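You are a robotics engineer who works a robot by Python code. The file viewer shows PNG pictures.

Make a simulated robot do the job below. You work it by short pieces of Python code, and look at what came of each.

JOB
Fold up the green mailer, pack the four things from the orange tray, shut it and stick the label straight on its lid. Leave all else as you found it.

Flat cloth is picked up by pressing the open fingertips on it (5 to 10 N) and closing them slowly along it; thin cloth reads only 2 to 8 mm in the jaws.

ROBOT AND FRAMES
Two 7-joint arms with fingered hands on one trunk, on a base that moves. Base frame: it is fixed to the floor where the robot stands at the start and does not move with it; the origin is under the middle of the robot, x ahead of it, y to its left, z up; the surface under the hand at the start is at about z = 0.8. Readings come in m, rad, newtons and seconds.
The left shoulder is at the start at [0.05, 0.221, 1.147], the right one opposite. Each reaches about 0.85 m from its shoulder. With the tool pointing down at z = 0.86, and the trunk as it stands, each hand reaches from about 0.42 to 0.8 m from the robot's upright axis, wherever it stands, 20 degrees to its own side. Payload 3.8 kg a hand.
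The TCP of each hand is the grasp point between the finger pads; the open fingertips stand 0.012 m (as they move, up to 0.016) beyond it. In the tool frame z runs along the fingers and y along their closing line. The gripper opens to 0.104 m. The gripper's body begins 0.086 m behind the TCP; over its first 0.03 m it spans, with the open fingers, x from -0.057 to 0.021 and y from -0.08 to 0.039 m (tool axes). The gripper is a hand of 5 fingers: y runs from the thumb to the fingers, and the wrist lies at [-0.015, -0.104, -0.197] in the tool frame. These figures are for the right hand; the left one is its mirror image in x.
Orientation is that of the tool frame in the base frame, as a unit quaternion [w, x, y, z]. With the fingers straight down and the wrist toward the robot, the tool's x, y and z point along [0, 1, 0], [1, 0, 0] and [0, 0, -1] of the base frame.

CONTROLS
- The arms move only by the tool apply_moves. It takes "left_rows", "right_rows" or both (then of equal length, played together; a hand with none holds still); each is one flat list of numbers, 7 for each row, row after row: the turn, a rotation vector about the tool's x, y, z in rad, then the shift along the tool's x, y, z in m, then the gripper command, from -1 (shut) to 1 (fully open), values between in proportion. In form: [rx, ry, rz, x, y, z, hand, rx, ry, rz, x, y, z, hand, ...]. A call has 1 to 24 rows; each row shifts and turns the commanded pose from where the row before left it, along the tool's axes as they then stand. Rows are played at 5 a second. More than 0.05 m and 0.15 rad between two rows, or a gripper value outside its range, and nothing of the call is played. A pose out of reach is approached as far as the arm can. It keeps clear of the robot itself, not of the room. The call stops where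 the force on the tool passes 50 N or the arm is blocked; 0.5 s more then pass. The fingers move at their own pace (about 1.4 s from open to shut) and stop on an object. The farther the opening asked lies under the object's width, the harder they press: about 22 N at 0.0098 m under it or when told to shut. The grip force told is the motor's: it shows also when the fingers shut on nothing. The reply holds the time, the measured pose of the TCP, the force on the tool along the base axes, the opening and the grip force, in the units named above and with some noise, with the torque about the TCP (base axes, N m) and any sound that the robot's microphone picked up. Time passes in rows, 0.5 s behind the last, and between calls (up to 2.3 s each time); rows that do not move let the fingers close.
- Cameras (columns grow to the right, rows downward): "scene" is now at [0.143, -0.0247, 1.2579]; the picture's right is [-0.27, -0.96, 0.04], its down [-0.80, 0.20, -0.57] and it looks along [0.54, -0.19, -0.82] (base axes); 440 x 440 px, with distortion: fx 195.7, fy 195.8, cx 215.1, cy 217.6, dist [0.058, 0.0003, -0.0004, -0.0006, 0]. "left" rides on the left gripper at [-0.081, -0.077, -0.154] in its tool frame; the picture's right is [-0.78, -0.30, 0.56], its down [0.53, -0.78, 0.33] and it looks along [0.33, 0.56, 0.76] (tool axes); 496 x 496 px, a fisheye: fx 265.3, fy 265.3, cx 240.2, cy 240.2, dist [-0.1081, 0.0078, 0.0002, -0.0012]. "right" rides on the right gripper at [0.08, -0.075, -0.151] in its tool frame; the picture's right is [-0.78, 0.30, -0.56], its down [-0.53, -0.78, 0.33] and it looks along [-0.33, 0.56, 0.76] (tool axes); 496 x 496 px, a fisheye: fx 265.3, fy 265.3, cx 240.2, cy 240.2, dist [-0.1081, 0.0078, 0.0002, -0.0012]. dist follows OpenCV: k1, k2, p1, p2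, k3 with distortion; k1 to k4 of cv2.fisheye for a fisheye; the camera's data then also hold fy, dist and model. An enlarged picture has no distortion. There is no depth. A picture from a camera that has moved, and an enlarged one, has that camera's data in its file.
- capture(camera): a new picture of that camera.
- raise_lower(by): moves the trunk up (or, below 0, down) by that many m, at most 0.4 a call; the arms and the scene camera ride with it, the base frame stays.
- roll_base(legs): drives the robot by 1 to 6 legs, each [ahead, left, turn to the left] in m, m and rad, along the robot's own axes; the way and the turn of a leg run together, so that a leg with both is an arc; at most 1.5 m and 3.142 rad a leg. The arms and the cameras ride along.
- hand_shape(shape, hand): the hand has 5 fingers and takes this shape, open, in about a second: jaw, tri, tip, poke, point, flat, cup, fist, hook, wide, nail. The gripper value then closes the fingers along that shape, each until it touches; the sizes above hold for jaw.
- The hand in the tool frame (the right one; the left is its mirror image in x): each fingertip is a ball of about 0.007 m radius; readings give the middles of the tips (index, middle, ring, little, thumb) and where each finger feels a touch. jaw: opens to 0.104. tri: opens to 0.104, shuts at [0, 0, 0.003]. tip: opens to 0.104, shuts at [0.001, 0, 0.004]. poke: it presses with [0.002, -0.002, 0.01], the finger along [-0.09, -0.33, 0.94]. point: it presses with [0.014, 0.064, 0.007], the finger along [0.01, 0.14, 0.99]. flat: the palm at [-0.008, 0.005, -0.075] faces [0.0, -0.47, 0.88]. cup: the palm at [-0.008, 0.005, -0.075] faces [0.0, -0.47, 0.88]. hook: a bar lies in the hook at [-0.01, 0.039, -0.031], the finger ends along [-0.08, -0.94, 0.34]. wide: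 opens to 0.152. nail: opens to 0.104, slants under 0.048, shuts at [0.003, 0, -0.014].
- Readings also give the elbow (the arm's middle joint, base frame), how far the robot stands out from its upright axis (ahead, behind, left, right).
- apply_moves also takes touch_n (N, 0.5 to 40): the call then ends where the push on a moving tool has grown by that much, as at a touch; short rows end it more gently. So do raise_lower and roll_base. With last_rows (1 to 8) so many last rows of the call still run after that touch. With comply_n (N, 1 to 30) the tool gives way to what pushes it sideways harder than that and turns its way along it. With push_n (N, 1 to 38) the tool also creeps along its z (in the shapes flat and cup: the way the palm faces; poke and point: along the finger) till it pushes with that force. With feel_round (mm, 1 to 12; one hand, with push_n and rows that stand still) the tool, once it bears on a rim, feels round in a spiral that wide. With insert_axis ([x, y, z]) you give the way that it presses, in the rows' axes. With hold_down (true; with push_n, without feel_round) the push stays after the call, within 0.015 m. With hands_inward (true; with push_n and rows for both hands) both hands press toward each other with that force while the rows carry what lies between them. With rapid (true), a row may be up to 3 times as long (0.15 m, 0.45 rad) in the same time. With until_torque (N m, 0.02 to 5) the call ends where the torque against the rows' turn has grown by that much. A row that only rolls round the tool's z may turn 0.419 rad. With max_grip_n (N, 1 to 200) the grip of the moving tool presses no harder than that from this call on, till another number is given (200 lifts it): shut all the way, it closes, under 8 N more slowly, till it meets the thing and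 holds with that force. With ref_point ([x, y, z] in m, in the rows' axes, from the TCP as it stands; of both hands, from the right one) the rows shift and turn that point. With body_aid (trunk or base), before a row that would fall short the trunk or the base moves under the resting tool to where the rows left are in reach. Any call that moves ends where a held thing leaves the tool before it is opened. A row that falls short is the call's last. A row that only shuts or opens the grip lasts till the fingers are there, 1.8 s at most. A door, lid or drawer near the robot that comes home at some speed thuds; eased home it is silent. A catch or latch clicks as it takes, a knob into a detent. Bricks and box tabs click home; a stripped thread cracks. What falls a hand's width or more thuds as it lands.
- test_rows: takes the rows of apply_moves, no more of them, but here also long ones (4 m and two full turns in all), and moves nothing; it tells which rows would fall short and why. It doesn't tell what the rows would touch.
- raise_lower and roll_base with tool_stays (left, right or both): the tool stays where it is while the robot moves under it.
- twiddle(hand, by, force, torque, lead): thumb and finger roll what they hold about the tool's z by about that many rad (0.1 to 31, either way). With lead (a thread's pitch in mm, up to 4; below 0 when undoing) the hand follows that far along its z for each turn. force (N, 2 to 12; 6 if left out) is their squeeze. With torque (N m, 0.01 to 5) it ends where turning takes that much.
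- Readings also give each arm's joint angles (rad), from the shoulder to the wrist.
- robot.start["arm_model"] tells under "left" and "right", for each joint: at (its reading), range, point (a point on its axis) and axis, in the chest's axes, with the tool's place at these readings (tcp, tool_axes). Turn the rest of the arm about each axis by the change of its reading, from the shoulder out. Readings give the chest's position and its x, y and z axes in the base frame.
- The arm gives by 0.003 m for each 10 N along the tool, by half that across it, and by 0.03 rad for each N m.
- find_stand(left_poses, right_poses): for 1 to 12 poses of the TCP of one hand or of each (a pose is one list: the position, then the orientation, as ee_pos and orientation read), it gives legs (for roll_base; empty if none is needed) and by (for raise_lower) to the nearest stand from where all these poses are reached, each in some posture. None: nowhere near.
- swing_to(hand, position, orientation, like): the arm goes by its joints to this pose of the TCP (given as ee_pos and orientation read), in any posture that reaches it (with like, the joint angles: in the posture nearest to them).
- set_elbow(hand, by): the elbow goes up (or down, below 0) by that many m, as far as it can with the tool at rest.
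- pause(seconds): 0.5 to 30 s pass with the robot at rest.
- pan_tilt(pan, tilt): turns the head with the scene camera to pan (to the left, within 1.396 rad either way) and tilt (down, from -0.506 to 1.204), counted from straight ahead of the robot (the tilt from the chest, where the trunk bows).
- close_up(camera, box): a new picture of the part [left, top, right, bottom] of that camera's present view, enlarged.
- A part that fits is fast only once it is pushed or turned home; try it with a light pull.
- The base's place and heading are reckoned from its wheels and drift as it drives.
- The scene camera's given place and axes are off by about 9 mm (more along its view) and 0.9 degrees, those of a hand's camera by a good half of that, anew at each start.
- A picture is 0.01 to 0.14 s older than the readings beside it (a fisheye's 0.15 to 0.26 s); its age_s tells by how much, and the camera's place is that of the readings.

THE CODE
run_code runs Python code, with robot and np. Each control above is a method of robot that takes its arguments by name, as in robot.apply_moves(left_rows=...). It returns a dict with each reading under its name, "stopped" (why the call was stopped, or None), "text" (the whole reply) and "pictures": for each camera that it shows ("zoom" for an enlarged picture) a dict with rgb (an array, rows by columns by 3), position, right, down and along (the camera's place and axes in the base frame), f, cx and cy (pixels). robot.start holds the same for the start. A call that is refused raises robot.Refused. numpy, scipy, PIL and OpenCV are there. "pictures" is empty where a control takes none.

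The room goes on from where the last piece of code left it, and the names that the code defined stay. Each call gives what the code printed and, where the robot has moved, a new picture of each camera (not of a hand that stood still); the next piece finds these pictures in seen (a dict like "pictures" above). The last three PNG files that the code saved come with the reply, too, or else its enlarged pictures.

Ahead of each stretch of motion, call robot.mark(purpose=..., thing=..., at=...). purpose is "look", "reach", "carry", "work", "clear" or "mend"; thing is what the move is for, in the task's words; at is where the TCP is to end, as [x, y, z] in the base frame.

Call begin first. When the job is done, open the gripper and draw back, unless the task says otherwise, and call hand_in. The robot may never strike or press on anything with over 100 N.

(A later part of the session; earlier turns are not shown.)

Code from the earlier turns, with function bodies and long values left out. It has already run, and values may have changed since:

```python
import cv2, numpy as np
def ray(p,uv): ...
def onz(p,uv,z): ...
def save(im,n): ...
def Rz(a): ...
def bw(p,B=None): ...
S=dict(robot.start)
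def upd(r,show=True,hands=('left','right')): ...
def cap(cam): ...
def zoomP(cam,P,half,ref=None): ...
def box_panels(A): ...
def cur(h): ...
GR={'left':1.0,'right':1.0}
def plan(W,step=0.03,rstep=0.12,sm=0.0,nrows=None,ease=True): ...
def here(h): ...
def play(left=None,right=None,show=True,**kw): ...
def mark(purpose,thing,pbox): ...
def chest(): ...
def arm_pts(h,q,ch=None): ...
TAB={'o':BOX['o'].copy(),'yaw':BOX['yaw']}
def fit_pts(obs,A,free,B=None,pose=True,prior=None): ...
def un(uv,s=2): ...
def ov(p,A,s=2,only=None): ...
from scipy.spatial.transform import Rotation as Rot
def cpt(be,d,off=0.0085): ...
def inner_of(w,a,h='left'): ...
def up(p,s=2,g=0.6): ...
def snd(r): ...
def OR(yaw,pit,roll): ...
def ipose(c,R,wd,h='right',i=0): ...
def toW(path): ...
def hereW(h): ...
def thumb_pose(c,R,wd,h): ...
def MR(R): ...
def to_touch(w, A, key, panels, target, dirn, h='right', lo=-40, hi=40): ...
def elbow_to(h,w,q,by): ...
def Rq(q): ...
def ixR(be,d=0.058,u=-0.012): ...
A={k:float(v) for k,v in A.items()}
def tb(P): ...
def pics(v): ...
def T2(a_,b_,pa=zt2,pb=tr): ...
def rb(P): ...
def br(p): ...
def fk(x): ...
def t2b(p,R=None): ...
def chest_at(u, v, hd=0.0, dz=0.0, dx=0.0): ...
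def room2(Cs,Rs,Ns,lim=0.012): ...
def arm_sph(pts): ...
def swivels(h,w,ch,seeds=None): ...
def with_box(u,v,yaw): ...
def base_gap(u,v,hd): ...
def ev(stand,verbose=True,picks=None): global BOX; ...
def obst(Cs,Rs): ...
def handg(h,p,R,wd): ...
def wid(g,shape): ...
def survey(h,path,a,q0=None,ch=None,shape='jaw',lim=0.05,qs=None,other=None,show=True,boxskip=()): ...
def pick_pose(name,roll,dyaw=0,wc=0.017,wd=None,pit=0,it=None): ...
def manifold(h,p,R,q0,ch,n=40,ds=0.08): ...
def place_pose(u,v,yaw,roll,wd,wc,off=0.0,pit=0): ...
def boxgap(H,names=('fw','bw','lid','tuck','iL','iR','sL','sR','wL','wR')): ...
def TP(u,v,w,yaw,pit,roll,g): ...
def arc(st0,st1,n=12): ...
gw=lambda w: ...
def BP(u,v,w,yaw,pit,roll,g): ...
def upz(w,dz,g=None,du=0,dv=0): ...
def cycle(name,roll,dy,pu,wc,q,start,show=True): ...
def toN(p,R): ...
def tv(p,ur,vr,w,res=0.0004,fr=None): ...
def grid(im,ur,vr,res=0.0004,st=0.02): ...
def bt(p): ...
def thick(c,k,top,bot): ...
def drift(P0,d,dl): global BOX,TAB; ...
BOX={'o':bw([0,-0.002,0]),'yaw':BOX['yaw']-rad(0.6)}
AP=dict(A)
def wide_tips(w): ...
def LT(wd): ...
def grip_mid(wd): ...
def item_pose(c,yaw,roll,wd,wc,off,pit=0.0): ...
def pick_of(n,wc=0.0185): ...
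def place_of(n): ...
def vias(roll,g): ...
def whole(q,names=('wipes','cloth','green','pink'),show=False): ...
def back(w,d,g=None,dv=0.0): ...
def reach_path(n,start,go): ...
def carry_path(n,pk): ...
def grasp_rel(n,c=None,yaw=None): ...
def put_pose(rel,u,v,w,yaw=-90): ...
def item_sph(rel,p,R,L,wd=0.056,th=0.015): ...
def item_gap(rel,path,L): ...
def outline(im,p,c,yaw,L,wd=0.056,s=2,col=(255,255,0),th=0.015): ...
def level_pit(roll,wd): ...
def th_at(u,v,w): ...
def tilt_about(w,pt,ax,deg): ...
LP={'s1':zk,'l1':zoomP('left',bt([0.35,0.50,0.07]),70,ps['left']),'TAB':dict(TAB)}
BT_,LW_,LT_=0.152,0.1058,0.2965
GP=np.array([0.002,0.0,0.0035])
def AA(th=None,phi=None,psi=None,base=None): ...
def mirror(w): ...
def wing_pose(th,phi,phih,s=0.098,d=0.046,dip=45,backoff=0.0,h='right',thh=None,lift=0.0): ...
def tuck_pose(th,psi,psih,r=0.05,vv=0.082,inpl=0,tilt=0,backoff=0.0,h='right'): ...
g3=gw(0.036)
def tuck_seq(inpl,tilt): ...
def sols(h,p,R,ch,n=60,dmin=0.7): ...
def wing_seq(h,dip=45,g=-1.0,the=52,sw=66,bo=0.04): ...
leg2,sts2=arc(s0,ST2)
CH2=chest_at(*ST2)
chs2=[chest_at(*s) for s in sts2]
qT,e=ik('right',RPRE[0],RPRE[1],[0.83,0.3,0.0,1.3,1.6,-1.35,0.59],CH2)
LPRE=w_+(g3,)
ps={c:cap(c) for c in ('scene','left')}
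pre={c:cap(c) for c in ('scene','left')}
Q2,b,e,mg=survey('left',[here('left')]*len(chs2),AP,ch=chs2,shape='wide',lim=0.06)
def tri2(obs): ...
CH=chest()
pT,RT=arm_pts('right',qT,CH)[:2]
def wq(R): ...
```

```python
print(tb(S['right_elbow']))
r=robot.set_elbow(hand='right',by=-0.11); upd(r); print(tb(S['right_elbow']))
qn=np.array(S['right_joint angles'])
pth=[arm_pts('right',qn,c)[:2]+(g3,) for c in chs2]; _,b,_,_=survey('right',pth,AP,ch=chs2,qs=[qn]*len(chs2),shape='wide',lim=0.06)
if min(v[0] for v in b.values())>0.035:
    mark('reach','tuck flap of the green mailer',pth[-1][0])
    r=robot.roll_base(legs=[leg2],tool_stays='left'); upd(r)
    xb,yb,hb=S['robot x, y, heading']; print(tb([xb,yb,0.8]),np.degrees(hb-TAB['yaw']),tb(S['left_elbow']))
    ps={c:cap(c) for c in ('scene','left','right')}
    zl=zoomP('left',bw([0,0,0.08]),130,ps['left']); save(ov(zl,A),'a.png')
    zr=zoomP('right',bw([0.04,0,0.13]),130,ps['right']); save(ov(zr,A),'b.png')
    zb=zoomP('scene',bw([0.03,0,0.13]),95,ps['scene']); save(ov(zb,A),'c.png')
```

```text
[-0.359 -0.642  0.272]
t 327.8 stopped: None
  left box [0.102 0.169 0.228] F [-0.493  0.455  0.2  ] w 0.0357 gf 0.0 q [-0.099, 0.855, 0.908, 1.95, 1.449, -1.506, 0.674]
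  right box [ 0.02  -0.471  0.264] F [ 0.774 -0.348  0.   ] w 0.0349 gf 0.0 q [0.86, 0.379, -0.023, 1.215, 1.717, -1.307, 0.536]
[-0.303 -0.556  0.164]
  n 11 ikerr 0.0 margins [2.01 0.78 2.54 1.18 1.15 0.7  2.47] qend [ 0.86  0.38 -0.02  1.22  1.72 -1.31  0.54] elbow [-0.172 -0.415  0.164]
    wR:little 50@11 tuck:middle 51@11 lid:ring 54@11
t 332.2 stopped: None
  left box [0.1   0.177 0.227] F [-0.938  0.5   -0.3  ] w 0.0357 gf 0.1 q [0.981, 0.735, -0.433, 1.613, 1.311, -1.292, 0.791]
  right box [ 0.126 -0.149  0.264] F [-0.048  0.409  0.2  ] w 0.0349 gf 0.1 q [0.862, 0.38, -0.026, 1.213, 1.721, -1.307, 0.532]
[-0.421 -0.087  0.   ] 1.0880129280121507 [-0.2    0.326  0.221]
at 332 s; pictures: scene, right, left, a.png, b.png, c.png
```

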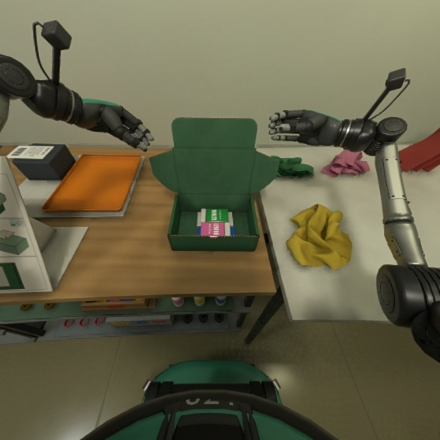

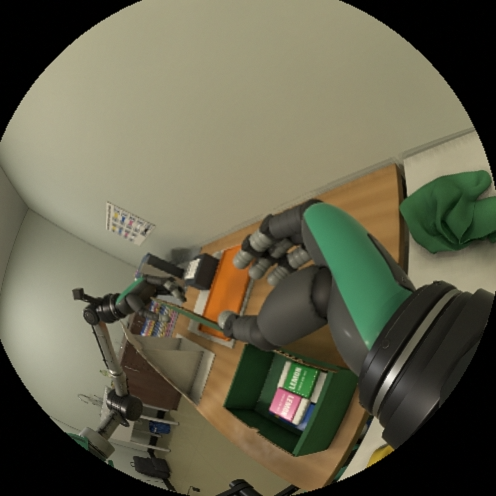

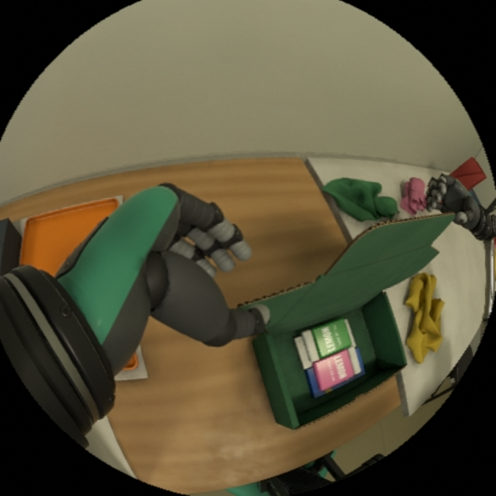

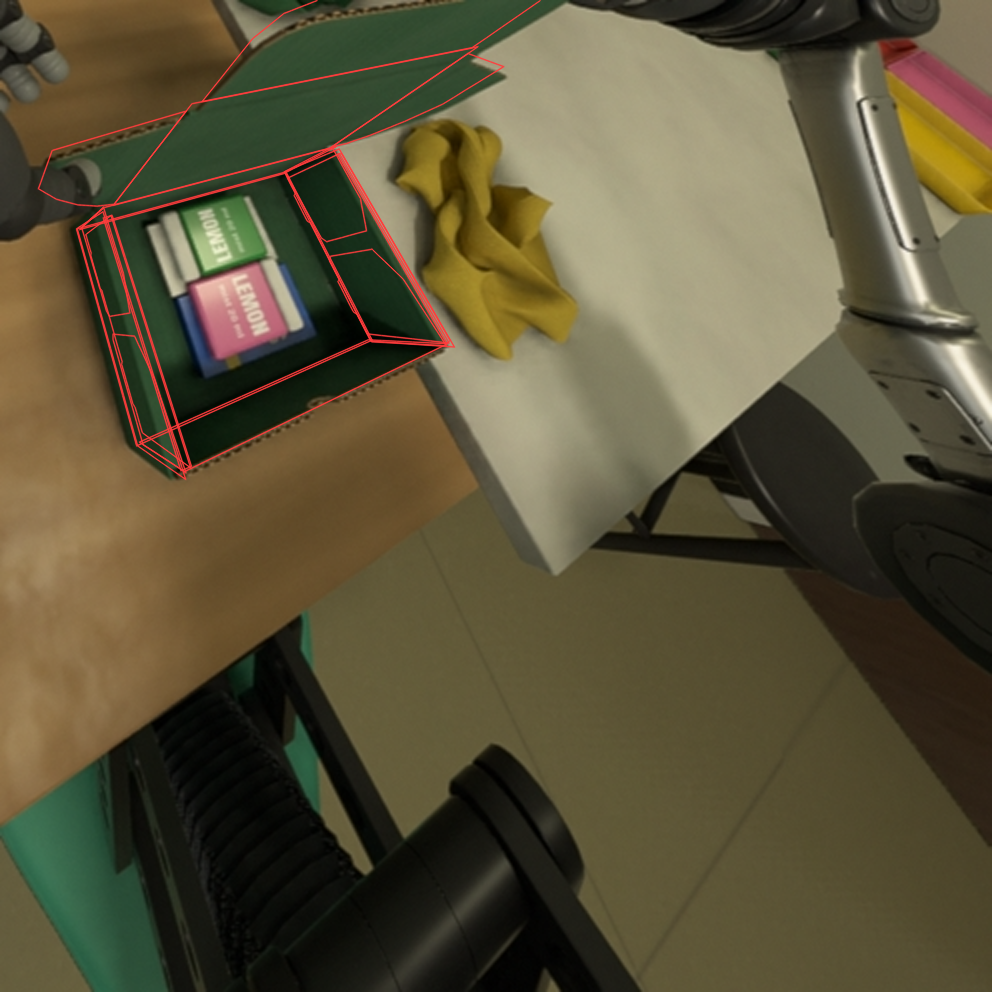

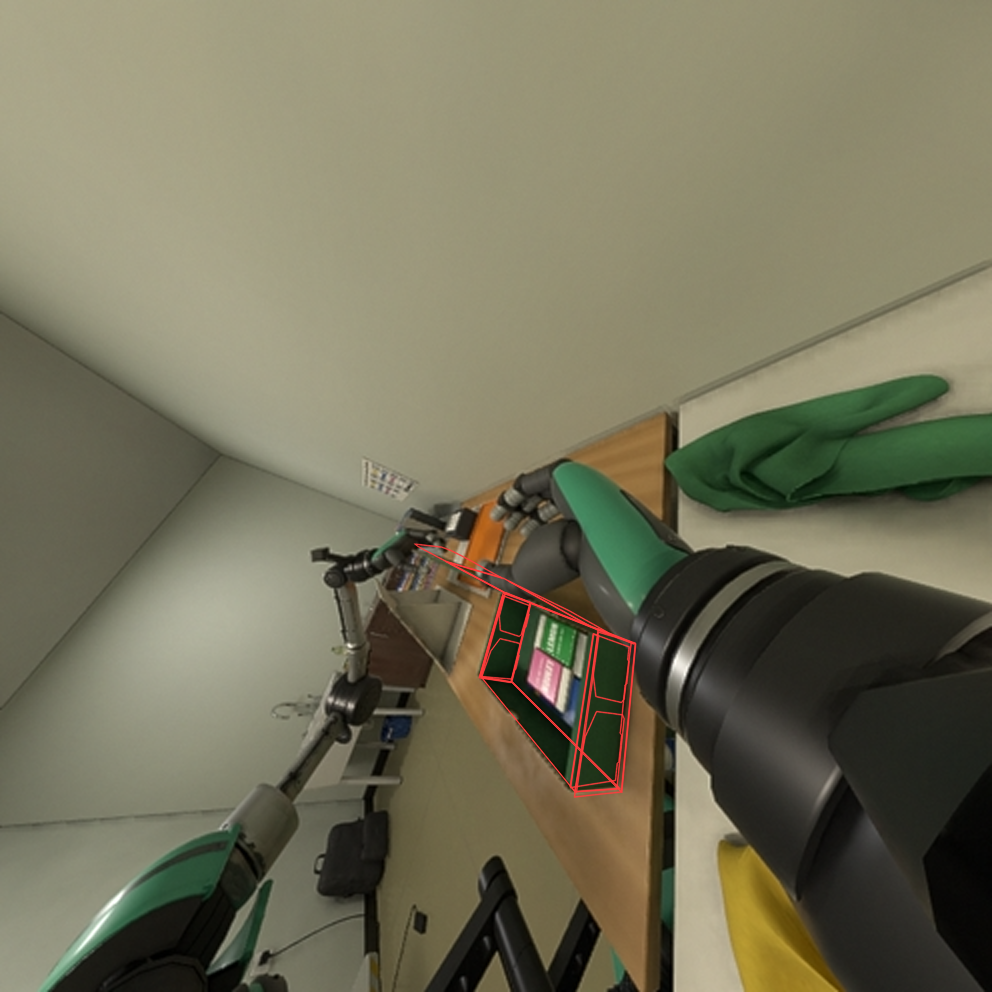

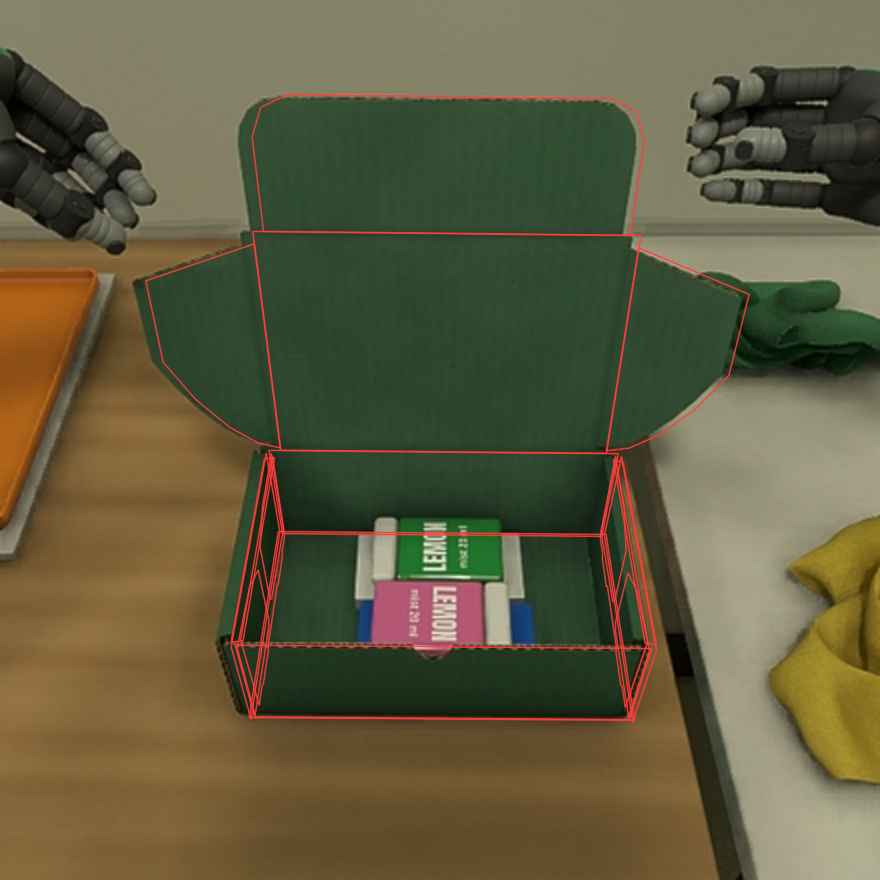

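```python
zl=zoomP('left',bw([0.01,0,0.06]),78,ps['left']); save(up(zl),'a.png')
zr=zoomP('right',bw([0.0,-0.02,0.06]),75,ps['right']); save(up(zr),'b.png')
zl2=zoomP('left',bw([0.1,0.02,0.21]),125,ps['left']); save(up(zl2),'c.png')
```

```text
at 332 s; pictures: a.png, b.png, c.png
```

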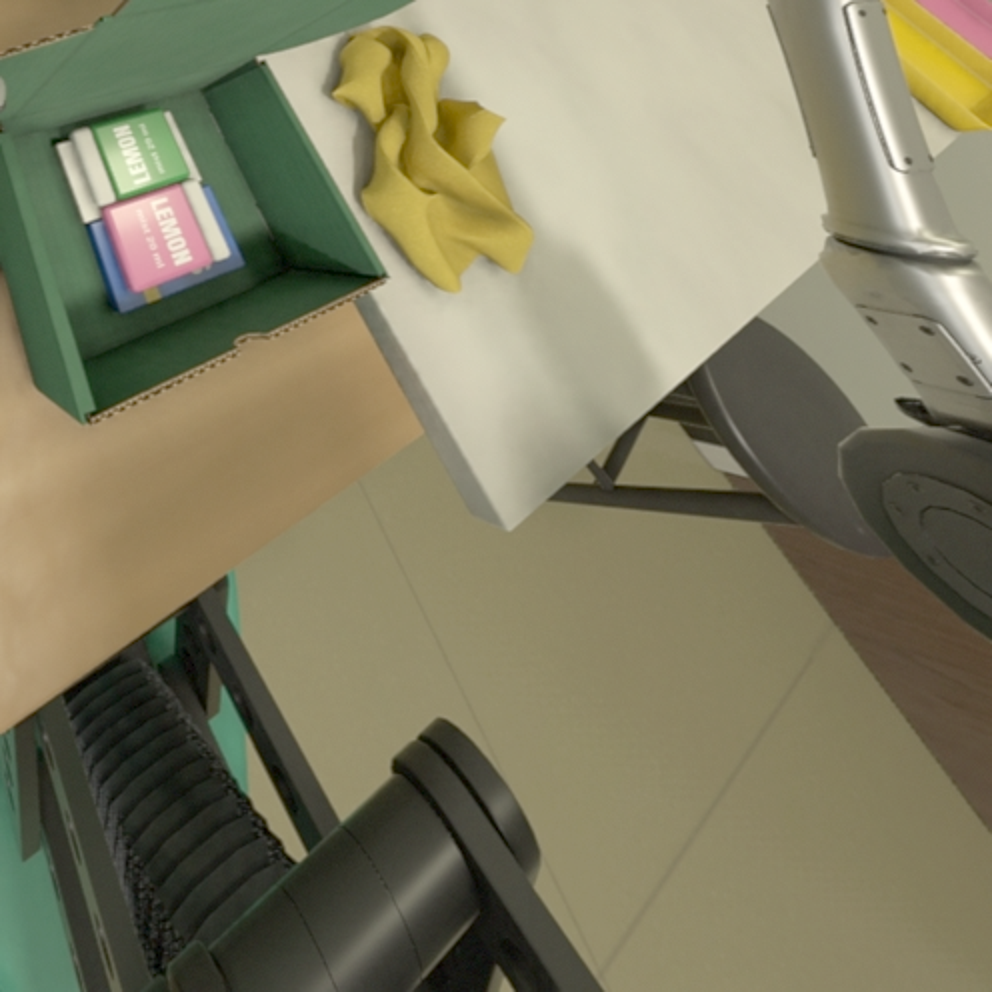

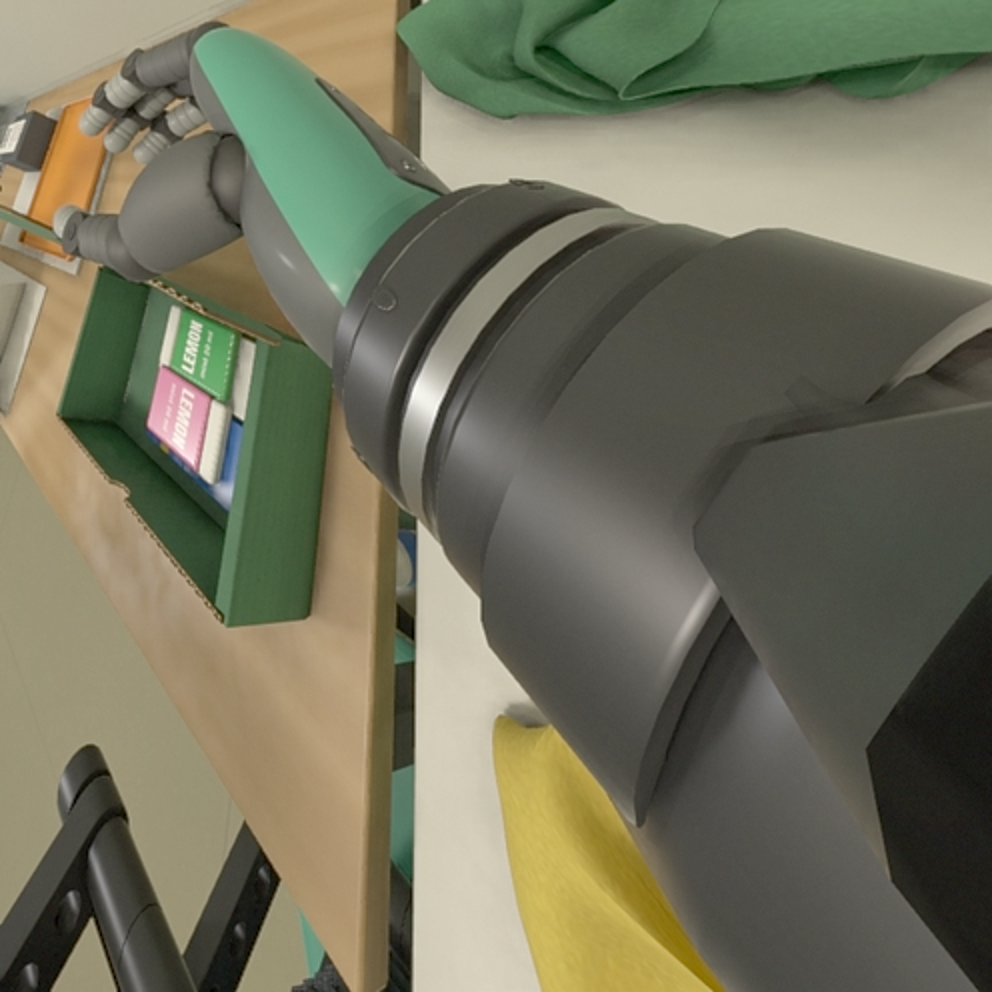

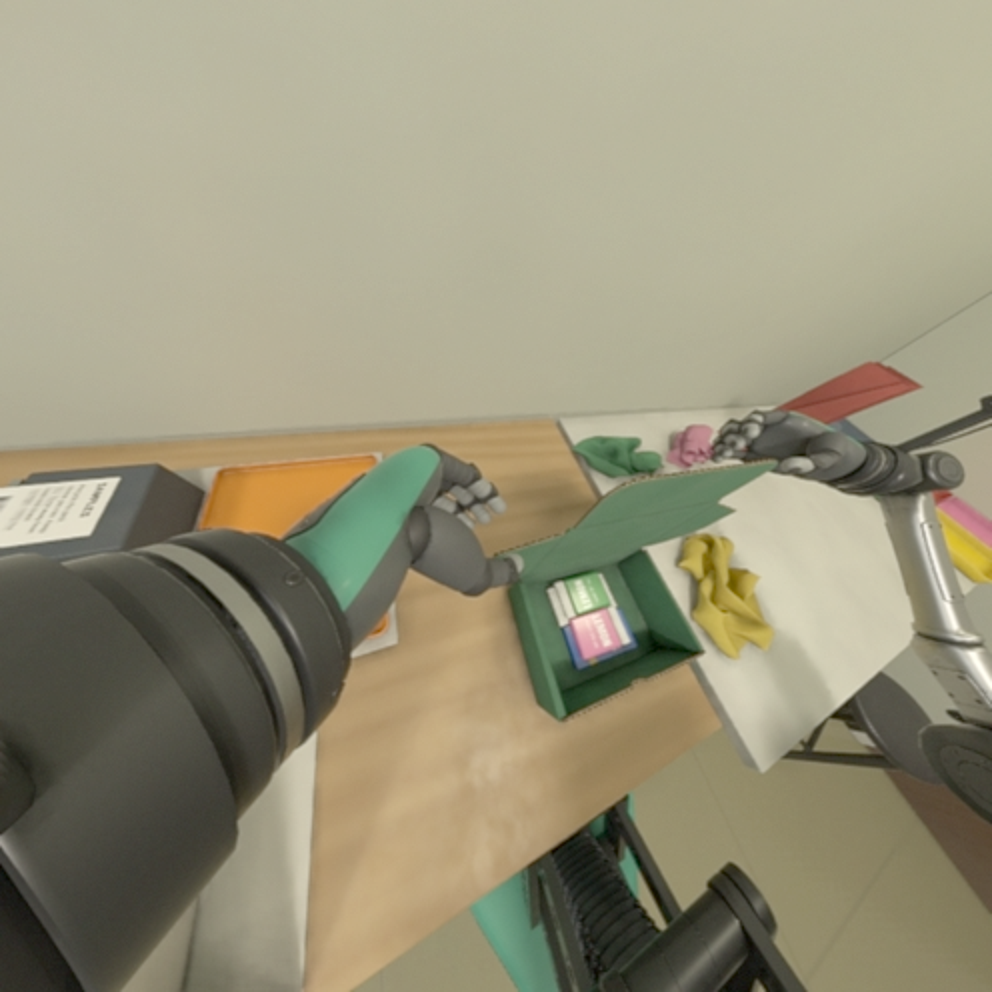

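```python
obs=[(zl,un((90,419)),'fw',(-0.1495,0.1135)),(zl,un((384,278)),'fw',(-0.1495,-0.1135)),(zl,un((262,58)),'bw',(0.152,-0.1135)),(zl,un((35,385)),'oL',(-0.076,0.1175),0.002),
     (zr,un((222,621)),'fw',(-0.1495,-0.1135)),(zr,un((59,414)),'fw',(-0.1495,0.1135)),(zr,un((309,618)),'oR',(-0.076,-0.1175),0.002),(zl2,un((734,511)),'wR',(0.2652,-0.1715))]
A1,B1=fit_pts(obs,A,['bw','lid'])
fit_pts(obs[:4],A,[]); fit_pts(obs[4:7],A,[])
obsS=[(zb,un((224,642)),'fw',(-0.1495,0.1135)),(zb,un((646,646)),'fw',(-0.1495,-0.1135)),(zb,un((240,713)),'fw',(-0.0765,0.1135),0.002),(zb,un((626,718)),'fw',(-0.0765,-0.1135),0.002),
      (zb,un((242,231)),'lid',(0.2965,0.1058)),(zb,un((631,236)),'lid',(0.2965,-0.1058)),(zb,un((134,282)),'wL',(0.2652,0.1715)),(zb,un((742,296)),'wR',(0.2652,-0.1715))]
fit_pts(obsS,A,['lid','wL','wR'])
BOX_=BOX; BOX=B1
z1=zoomP('left',bw([0.1,0.10,0.19]),55,ps['left']); save(ov(z1,A),'a.png')
z2=zoomP('left',bw([0.11,-0.05,0.25]),50,ps['left']); save(ov(z2,A),'b.png')
z3=zoomP('right',bw([0.105,-0.03,0.25]),45,ps['right']); save(ov(z3,A),'c.png')
BOX=BOX_
```

```text
fit [ 0.3  5.3 -0.4] {'bw': 87.4, 'lid': -2.6} res mm [1.4 0.3 0.  2.3 1.8 0.5 1.9 3.1]
fit [ 0.4  4.4 -0.6] {} res mm [1.5 0.2 0.7 1.7]
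fit [-0.1  6.4 -0.3] {} res mm [1.6 0.2 1.6]
fit [ 1.3  5.2 -0.1] {'lid': -3.9, 'wL': -1.5, 'wR': 5.8} res mm [0.7 2.8 3.5 3.6 0.4 0.4 0.5 0.7]
at 332 s; pictures: a.png, b.png, c.png
```

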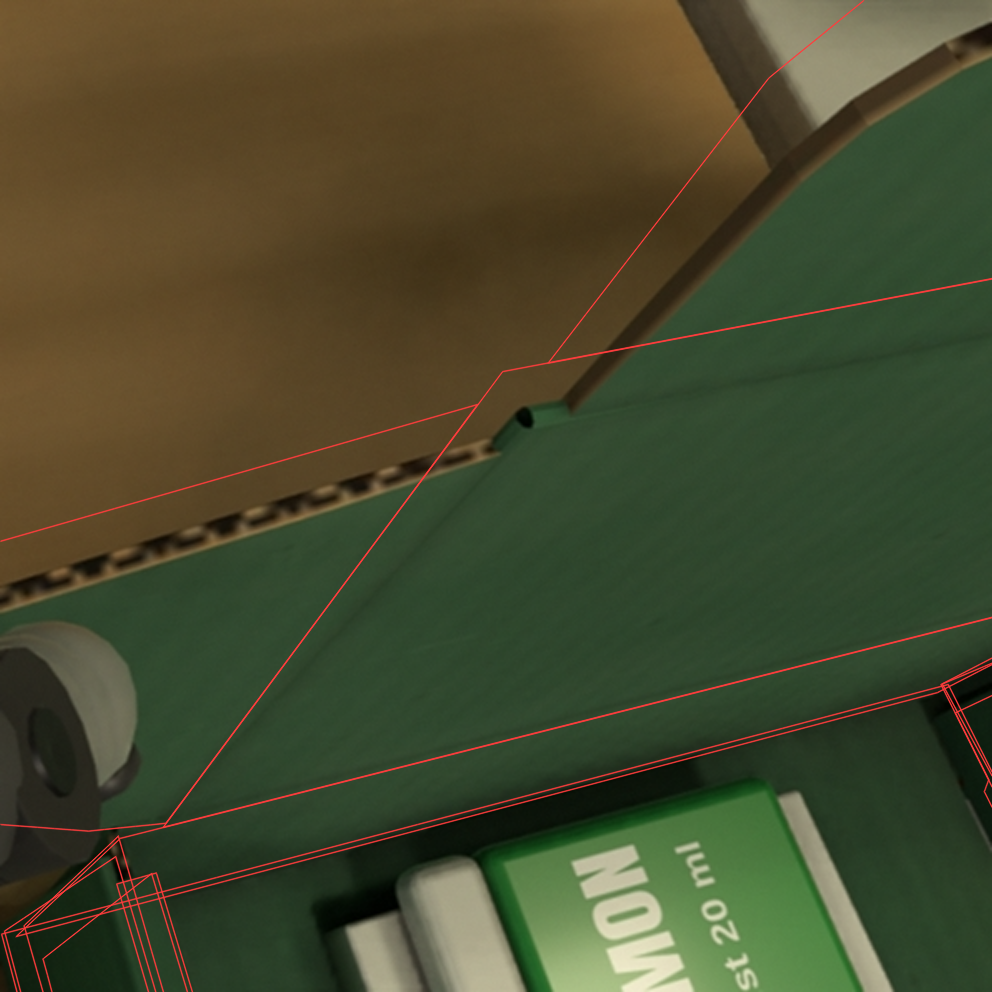

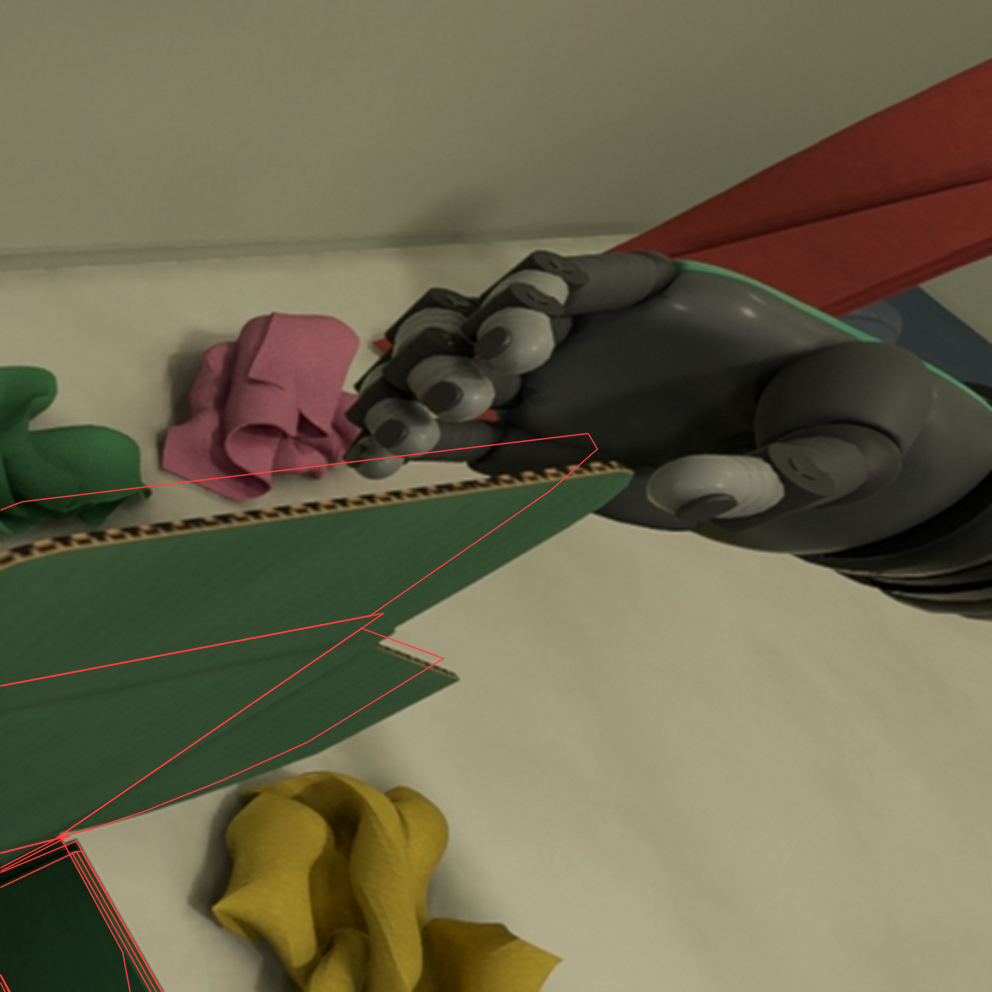

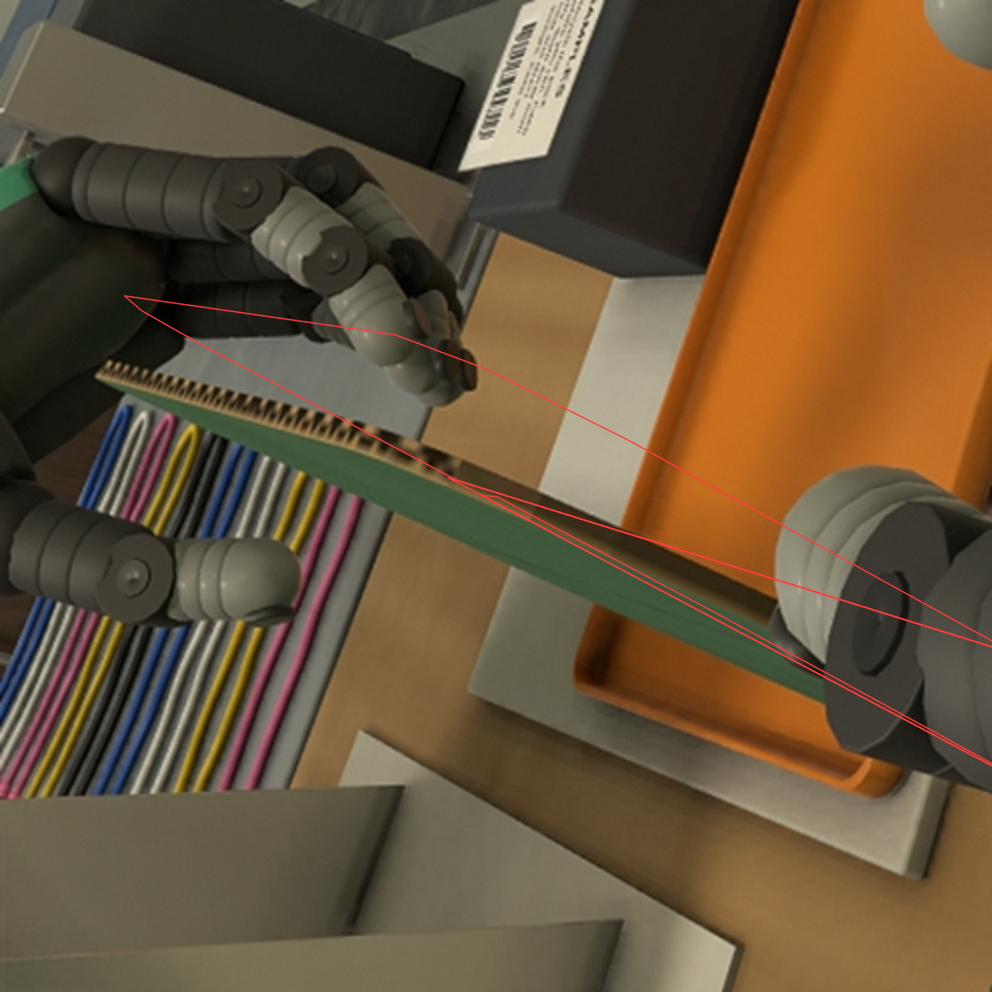

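```python
obs2=obs[:7]+[(z1,un((522,428)),'lid',(0.2965,0.1058)),(z1,un((500,452)),'lid',(0.2895,0.1058)),(z1,un((572,410)),'lid',(0.2965,0.1)),(z1,un((957,66)),'tuck',(0.3655,0.08)),
   (z2,un((458,679)),'wR',(0.2652,-0.1715)),(z2,un((395,632)),'lid',(0.2965,-0.1058)),(z3,un((100,378)),'tuck',(0.3655,0.08))]
A,B1=fit_pts(obs2+obsS[4:],A,['bw','lid','tuck','wR','wL'])
d_=tb(B1['o'])-tb(BOX['o']); drift(tb(BOX['o'])[:2],d_[:2],np.degrees(B1['yaw']-BOX['yaw'])*0.0); BOX=B1
TH0=180-A['bw']-A['lid']; print(TH0,tb(BOX['o']),np.degrees(BOX['yaw']-TAB['yaw']))
save(ov(z1,A),'a.png'); save(ov(z2,A),'b.png'); save(ov(z3,A),'c.png')
print(cur('left'),cur('right'))
```

```text
fit [ 0.3  5.6 -0.2] {'bw': 87.7, 'lid': -3.8, 'tuck': -0.4, 'wR': 6.3, 'wL': -4.6} res mm [ 1.3  0.6  0.5  2.7  2.1  0.3  1.5  0.7  0.5  0.5 14.6  0.9  1.   5.7  2.   2.1  0.4  2.6]
96.08642732748812 [ 0.075 -0.087  0.   ] 0.7708361573424607
(array([0.098, 0.172, 0.227]), array([[-0.117,  0.99 , -0.085],
       [ 0.707,  0.023, -0.707],
       [-0.698, -0.143, -0.702]])) (array([ 0.126, -0.154,  0.264]), array([[ 0.138,  0.966, -0.22 ],
       [ 0.   ,  0.222,  0.975],
       [ 0.99 , -0.134,  0.03 ]]))
at 332 s; pictures: a.png, b.png, c.png
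```

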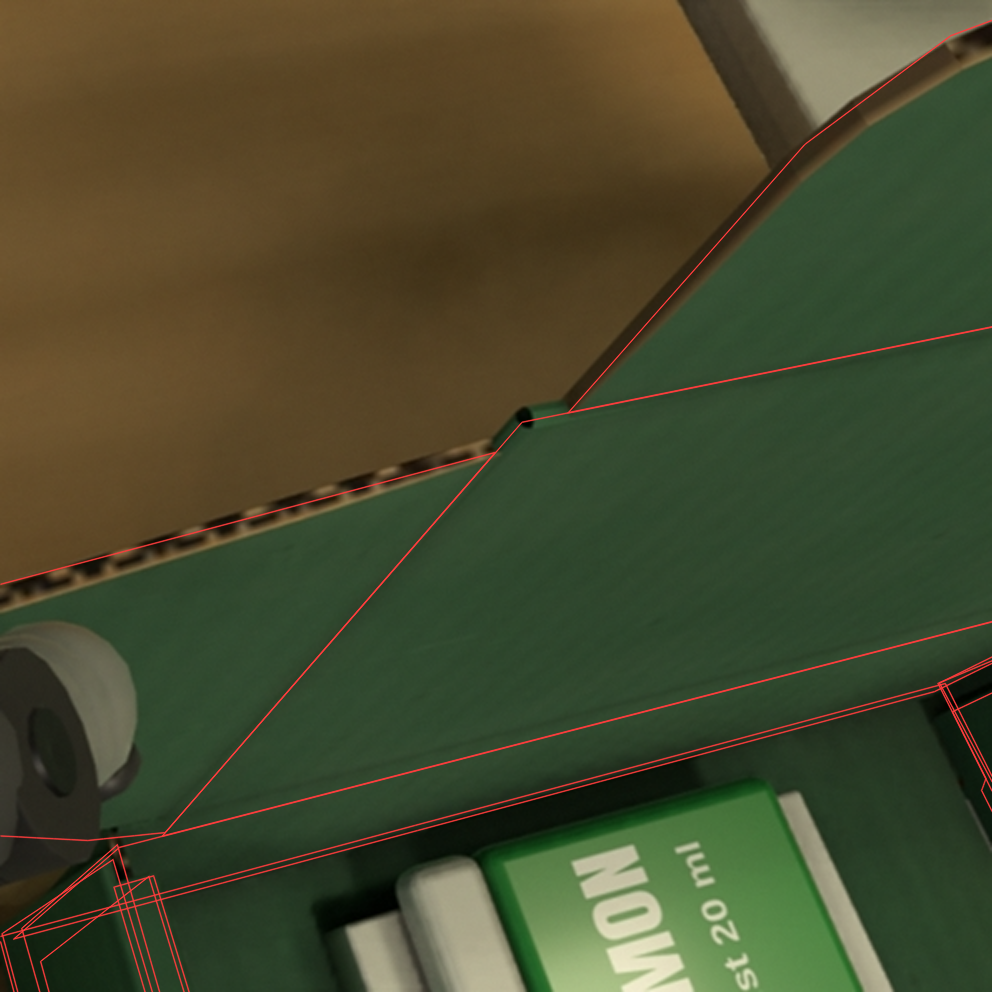

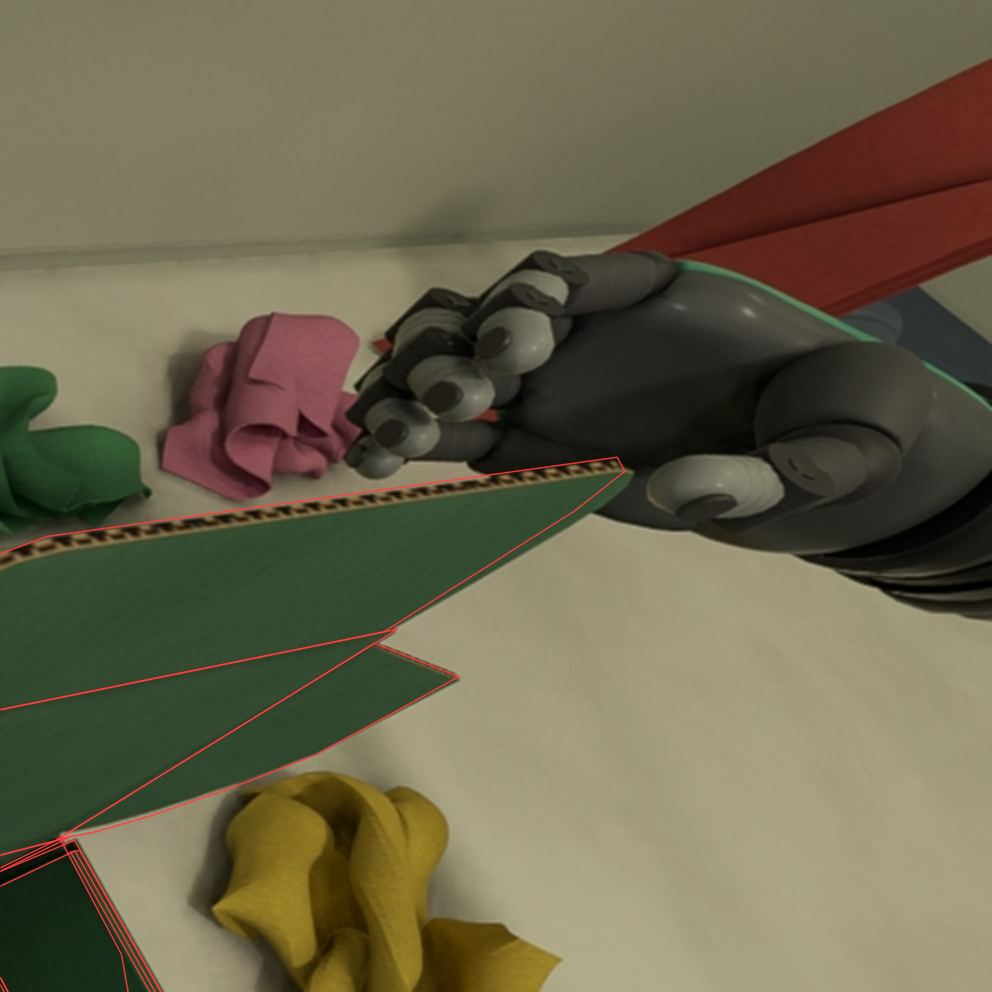

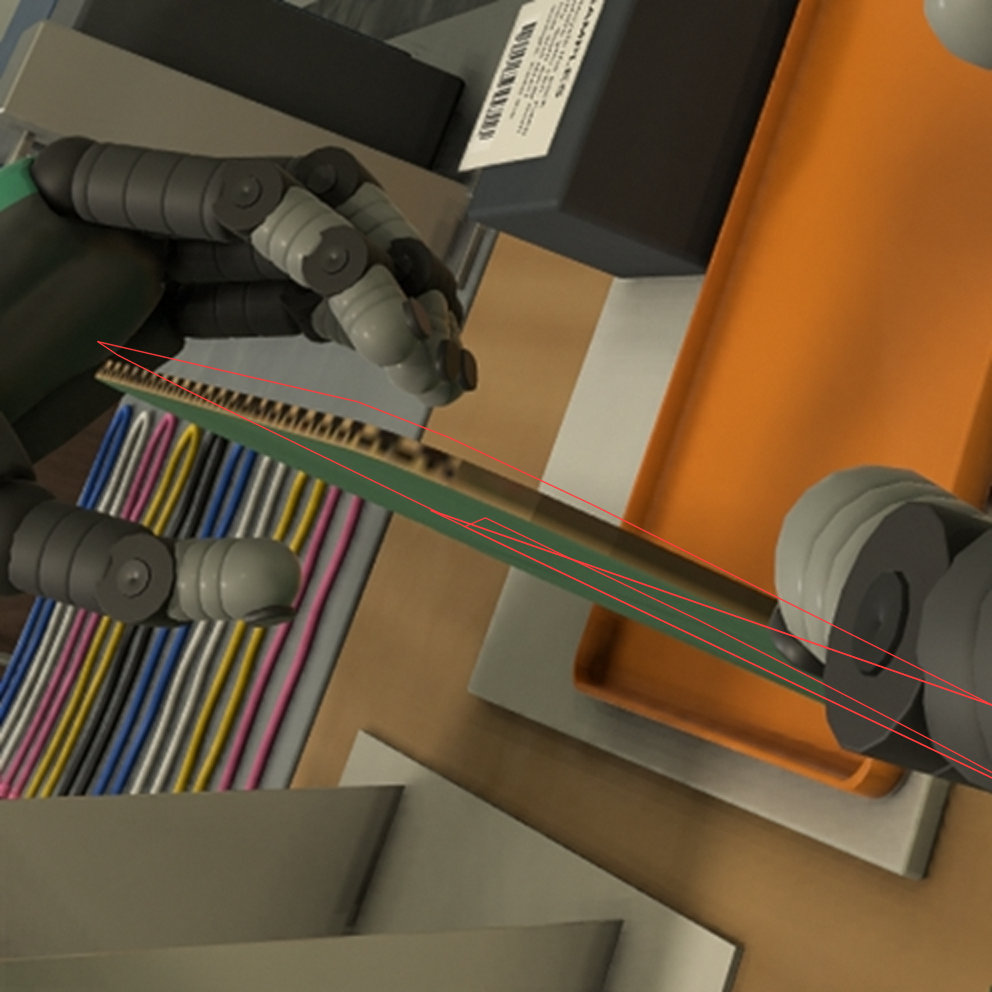

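```python
A['tuck']=2.0; A['wL']=-1.5
g3=GR['right']; print(g3,wid(g3,'wide'))
tp=lambda psi,psih=None,bo=0.0,th=None:tuck_pose(TH0 if th is None else th,psi,psi if psih is None else psih,tilt=12,backoff=bo)
pin=tp(2)
pR=plan([here('right'),tp(2,bo=0.04)+(g3,),pin+(g3,)],step=0.02,sm=0.02)
pR+=[pin+(gw(0.015),),pin+(-1.0,),pin+(-1.0,)]
survey('right',pR[:-3],A,shape='wide',lim=0.03)
mark('reach','tuck flap of the green mailer',pin[0])
r=play(right=pR); snd(r)
ps={c:cap(c) for c in ('scene','left','right')}
zb=zoomP('scene',bw([0.05,0,0.17]),90,ps['scene']); save(ov(zb,A),'a.png'); save(ov(ps['left'],A),'b.png')
```

```text
-0.5263157894736843 0.03599999999999999
  n 5 ikerr 0.2 margins [1.87 0.71 2.5  1.03 1.14 0.7  2.4 ] qend [ 0.72  0.31 -0.07  1.48  1.64 -1.16  0.6 ] elbow [-0.19  -0.397  0.132]
    tuck:middle 14@5 lid:little 21@5 wR:little 26@4
t 335.9 stopped: None
  left box [0.098 0.172 0.227] F [ 1.184 -0.295  0.1  ] w 0.0357 gf 0.0 q [0.981, 0.735, -0.433, 1.613, 1.311, -1.292, 0.791]
  right box [ 0.097 -0.085  0.268] F [ 1.665 -0.432 -0.8  ] w 0.0 gf 22.0 q [0.726, 0.311, -0.07, 1.48, 1.637, -1.161, 0.604]
  | left_mean force: [0.03, -0.02, 0.02]
  | right_mean force: [0.16, 0.02, 0.13]
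  | right_touch: [[0.0031, 0.0009, 0.0052], [-0.0116, -0.0003, 0.0038], [-0.0279, -0.0017, 0.0024], -, [-0.0004, -0.0027, 0.0013]]
  | right joints allow a turn about the tool's z of: [1.745, -1.396]
  err right [-0.582  0.314  1.248] mm 0.2 deg
SOUND []
at 336 s; pictures: scene, right, a.png, b.png
```

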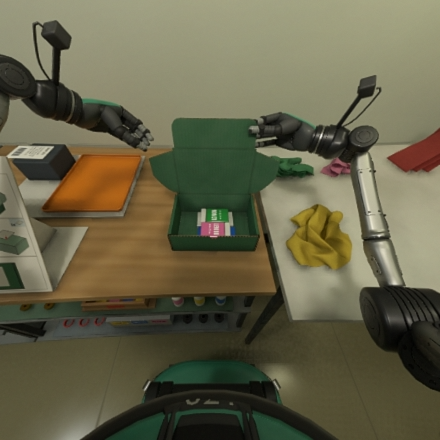

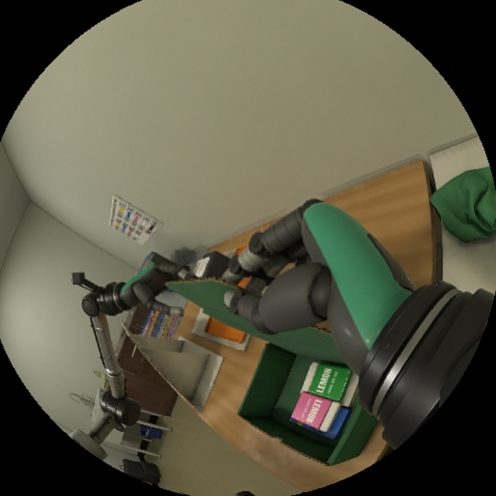

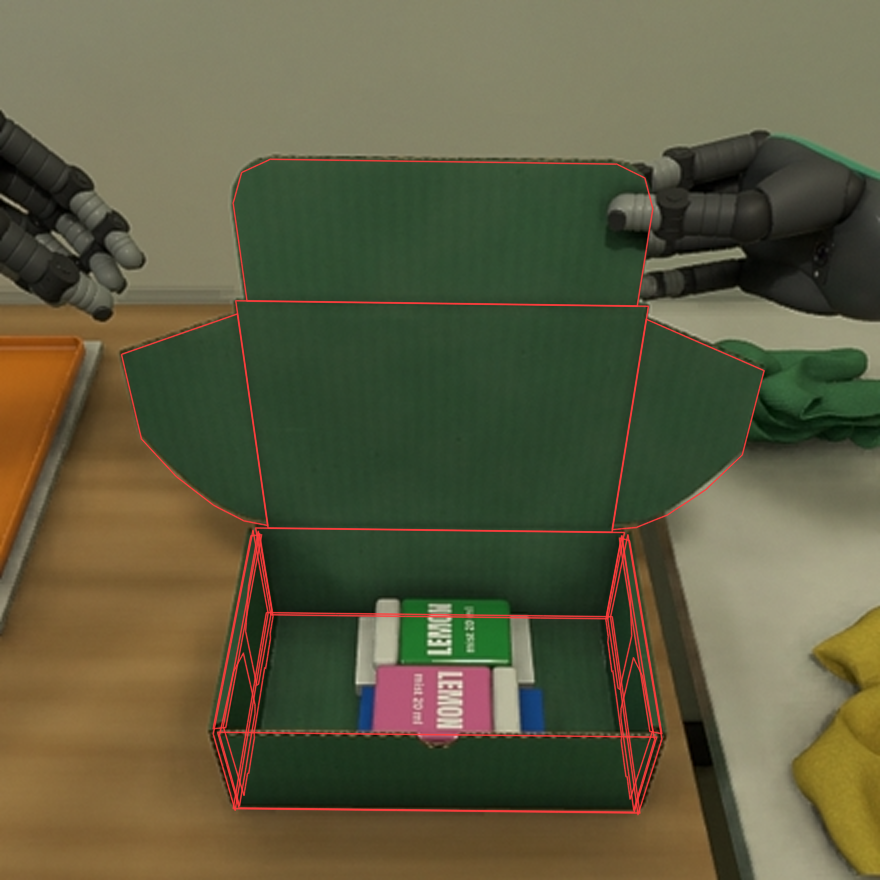

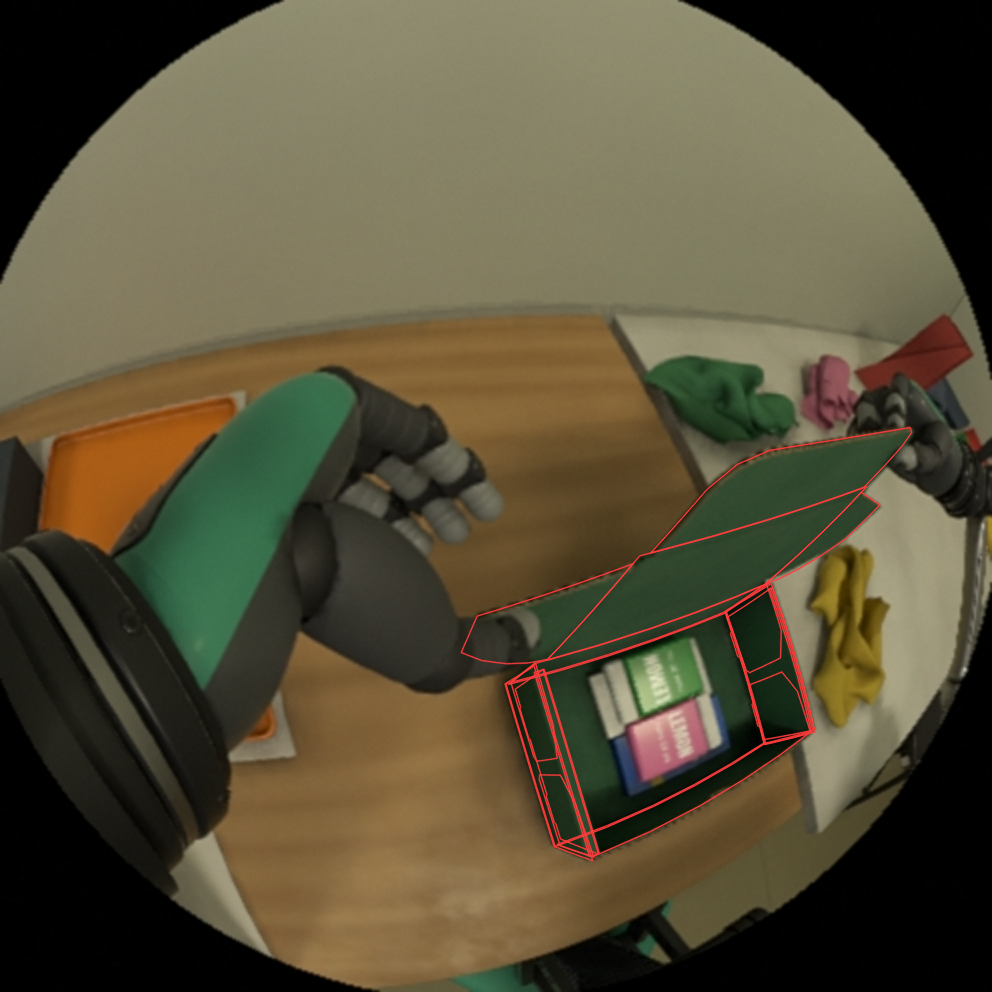

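```python
h0=here('right'); Tl=box_panels(A)['lid'][1]; CR=(Tl@[LT_,0,-0.001,1])[:3]; print(CR)
def rolled(deg,lead=0.0):
    w=tilt_about(h0,CR,[0,-1,0],deg); return tilt_about(w,w[0]+w[1]@GP,[0,-1,0],lead)
print(rolled(90)[0],tp(92)[0])
pR=plan([rolled(d,min(d*0.3,6)) for d in np.linspace(0,53,12)],rstep=0.12)
survey('right',pR,A,shape='wide',lim=0.02,boxskip=('tuck',))
mark('work','tuck flap of the green mailer',pR[-1][0])
r=play(right=pR); snd(r); print(r['right_torque'])
ps={c:cap(c) for c in ('scene','left','right')}; a=AA(None,None,55)
zb=zoomP('scene',bw([0.05,0,0.17]),90,ps['scene']); save(ov(zb,a),'a.png'); save(ov(ps['left'],a),'b.png'); save(ov(ps['right'],a),'c.png')
```

```text
[0.094 0.    0.219]
[ 0.045 -0.085  0.223] [ 0.046 -0.085  0.223]
  n 10 ikerr 0.2 margins [1.79 0.52 2.45 1.02 0.95 0.67 2.38] qend [ 0.64  0.12  0.12  1.41  1.91 -1.34 -0.62] elbow [-0.203 -0.346  0.109]
    lid:little 6@0 wR:little 14@0
t 338.4 stopped: None
  left box [0.097 0.173 0.229] F [-0.94   0.496  0.4  ] w 0.0357 gf 0.0 q [0.981, 0.735, -0.433, 1.613, 1.311, -1.292, 0.791]
  right box [ 0.056 -0.087  0.257] F [-1.731 -1.629 12.3  ] w 0.0 gf 22.1 q [0.642, 0.201, 0.024, 1.407, 2.033, -1.26, -0.653]
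  | right_touch: [[0.0091, 0.0076, 0.0073], [-0.0074, -0.0017, 0.0043], -, -, [0.004, 0.0007, 0.0011]]
  | right joints allow a turn about the tool's z of: [3.316, -1.047]
  err right [-0.69  -1.69   5.483] mm 0.9 deg
SOUND []
[0.13, 0.09, -0.18]
at 339 s; pictures: scene, right, a.png, b.png, c.png
```

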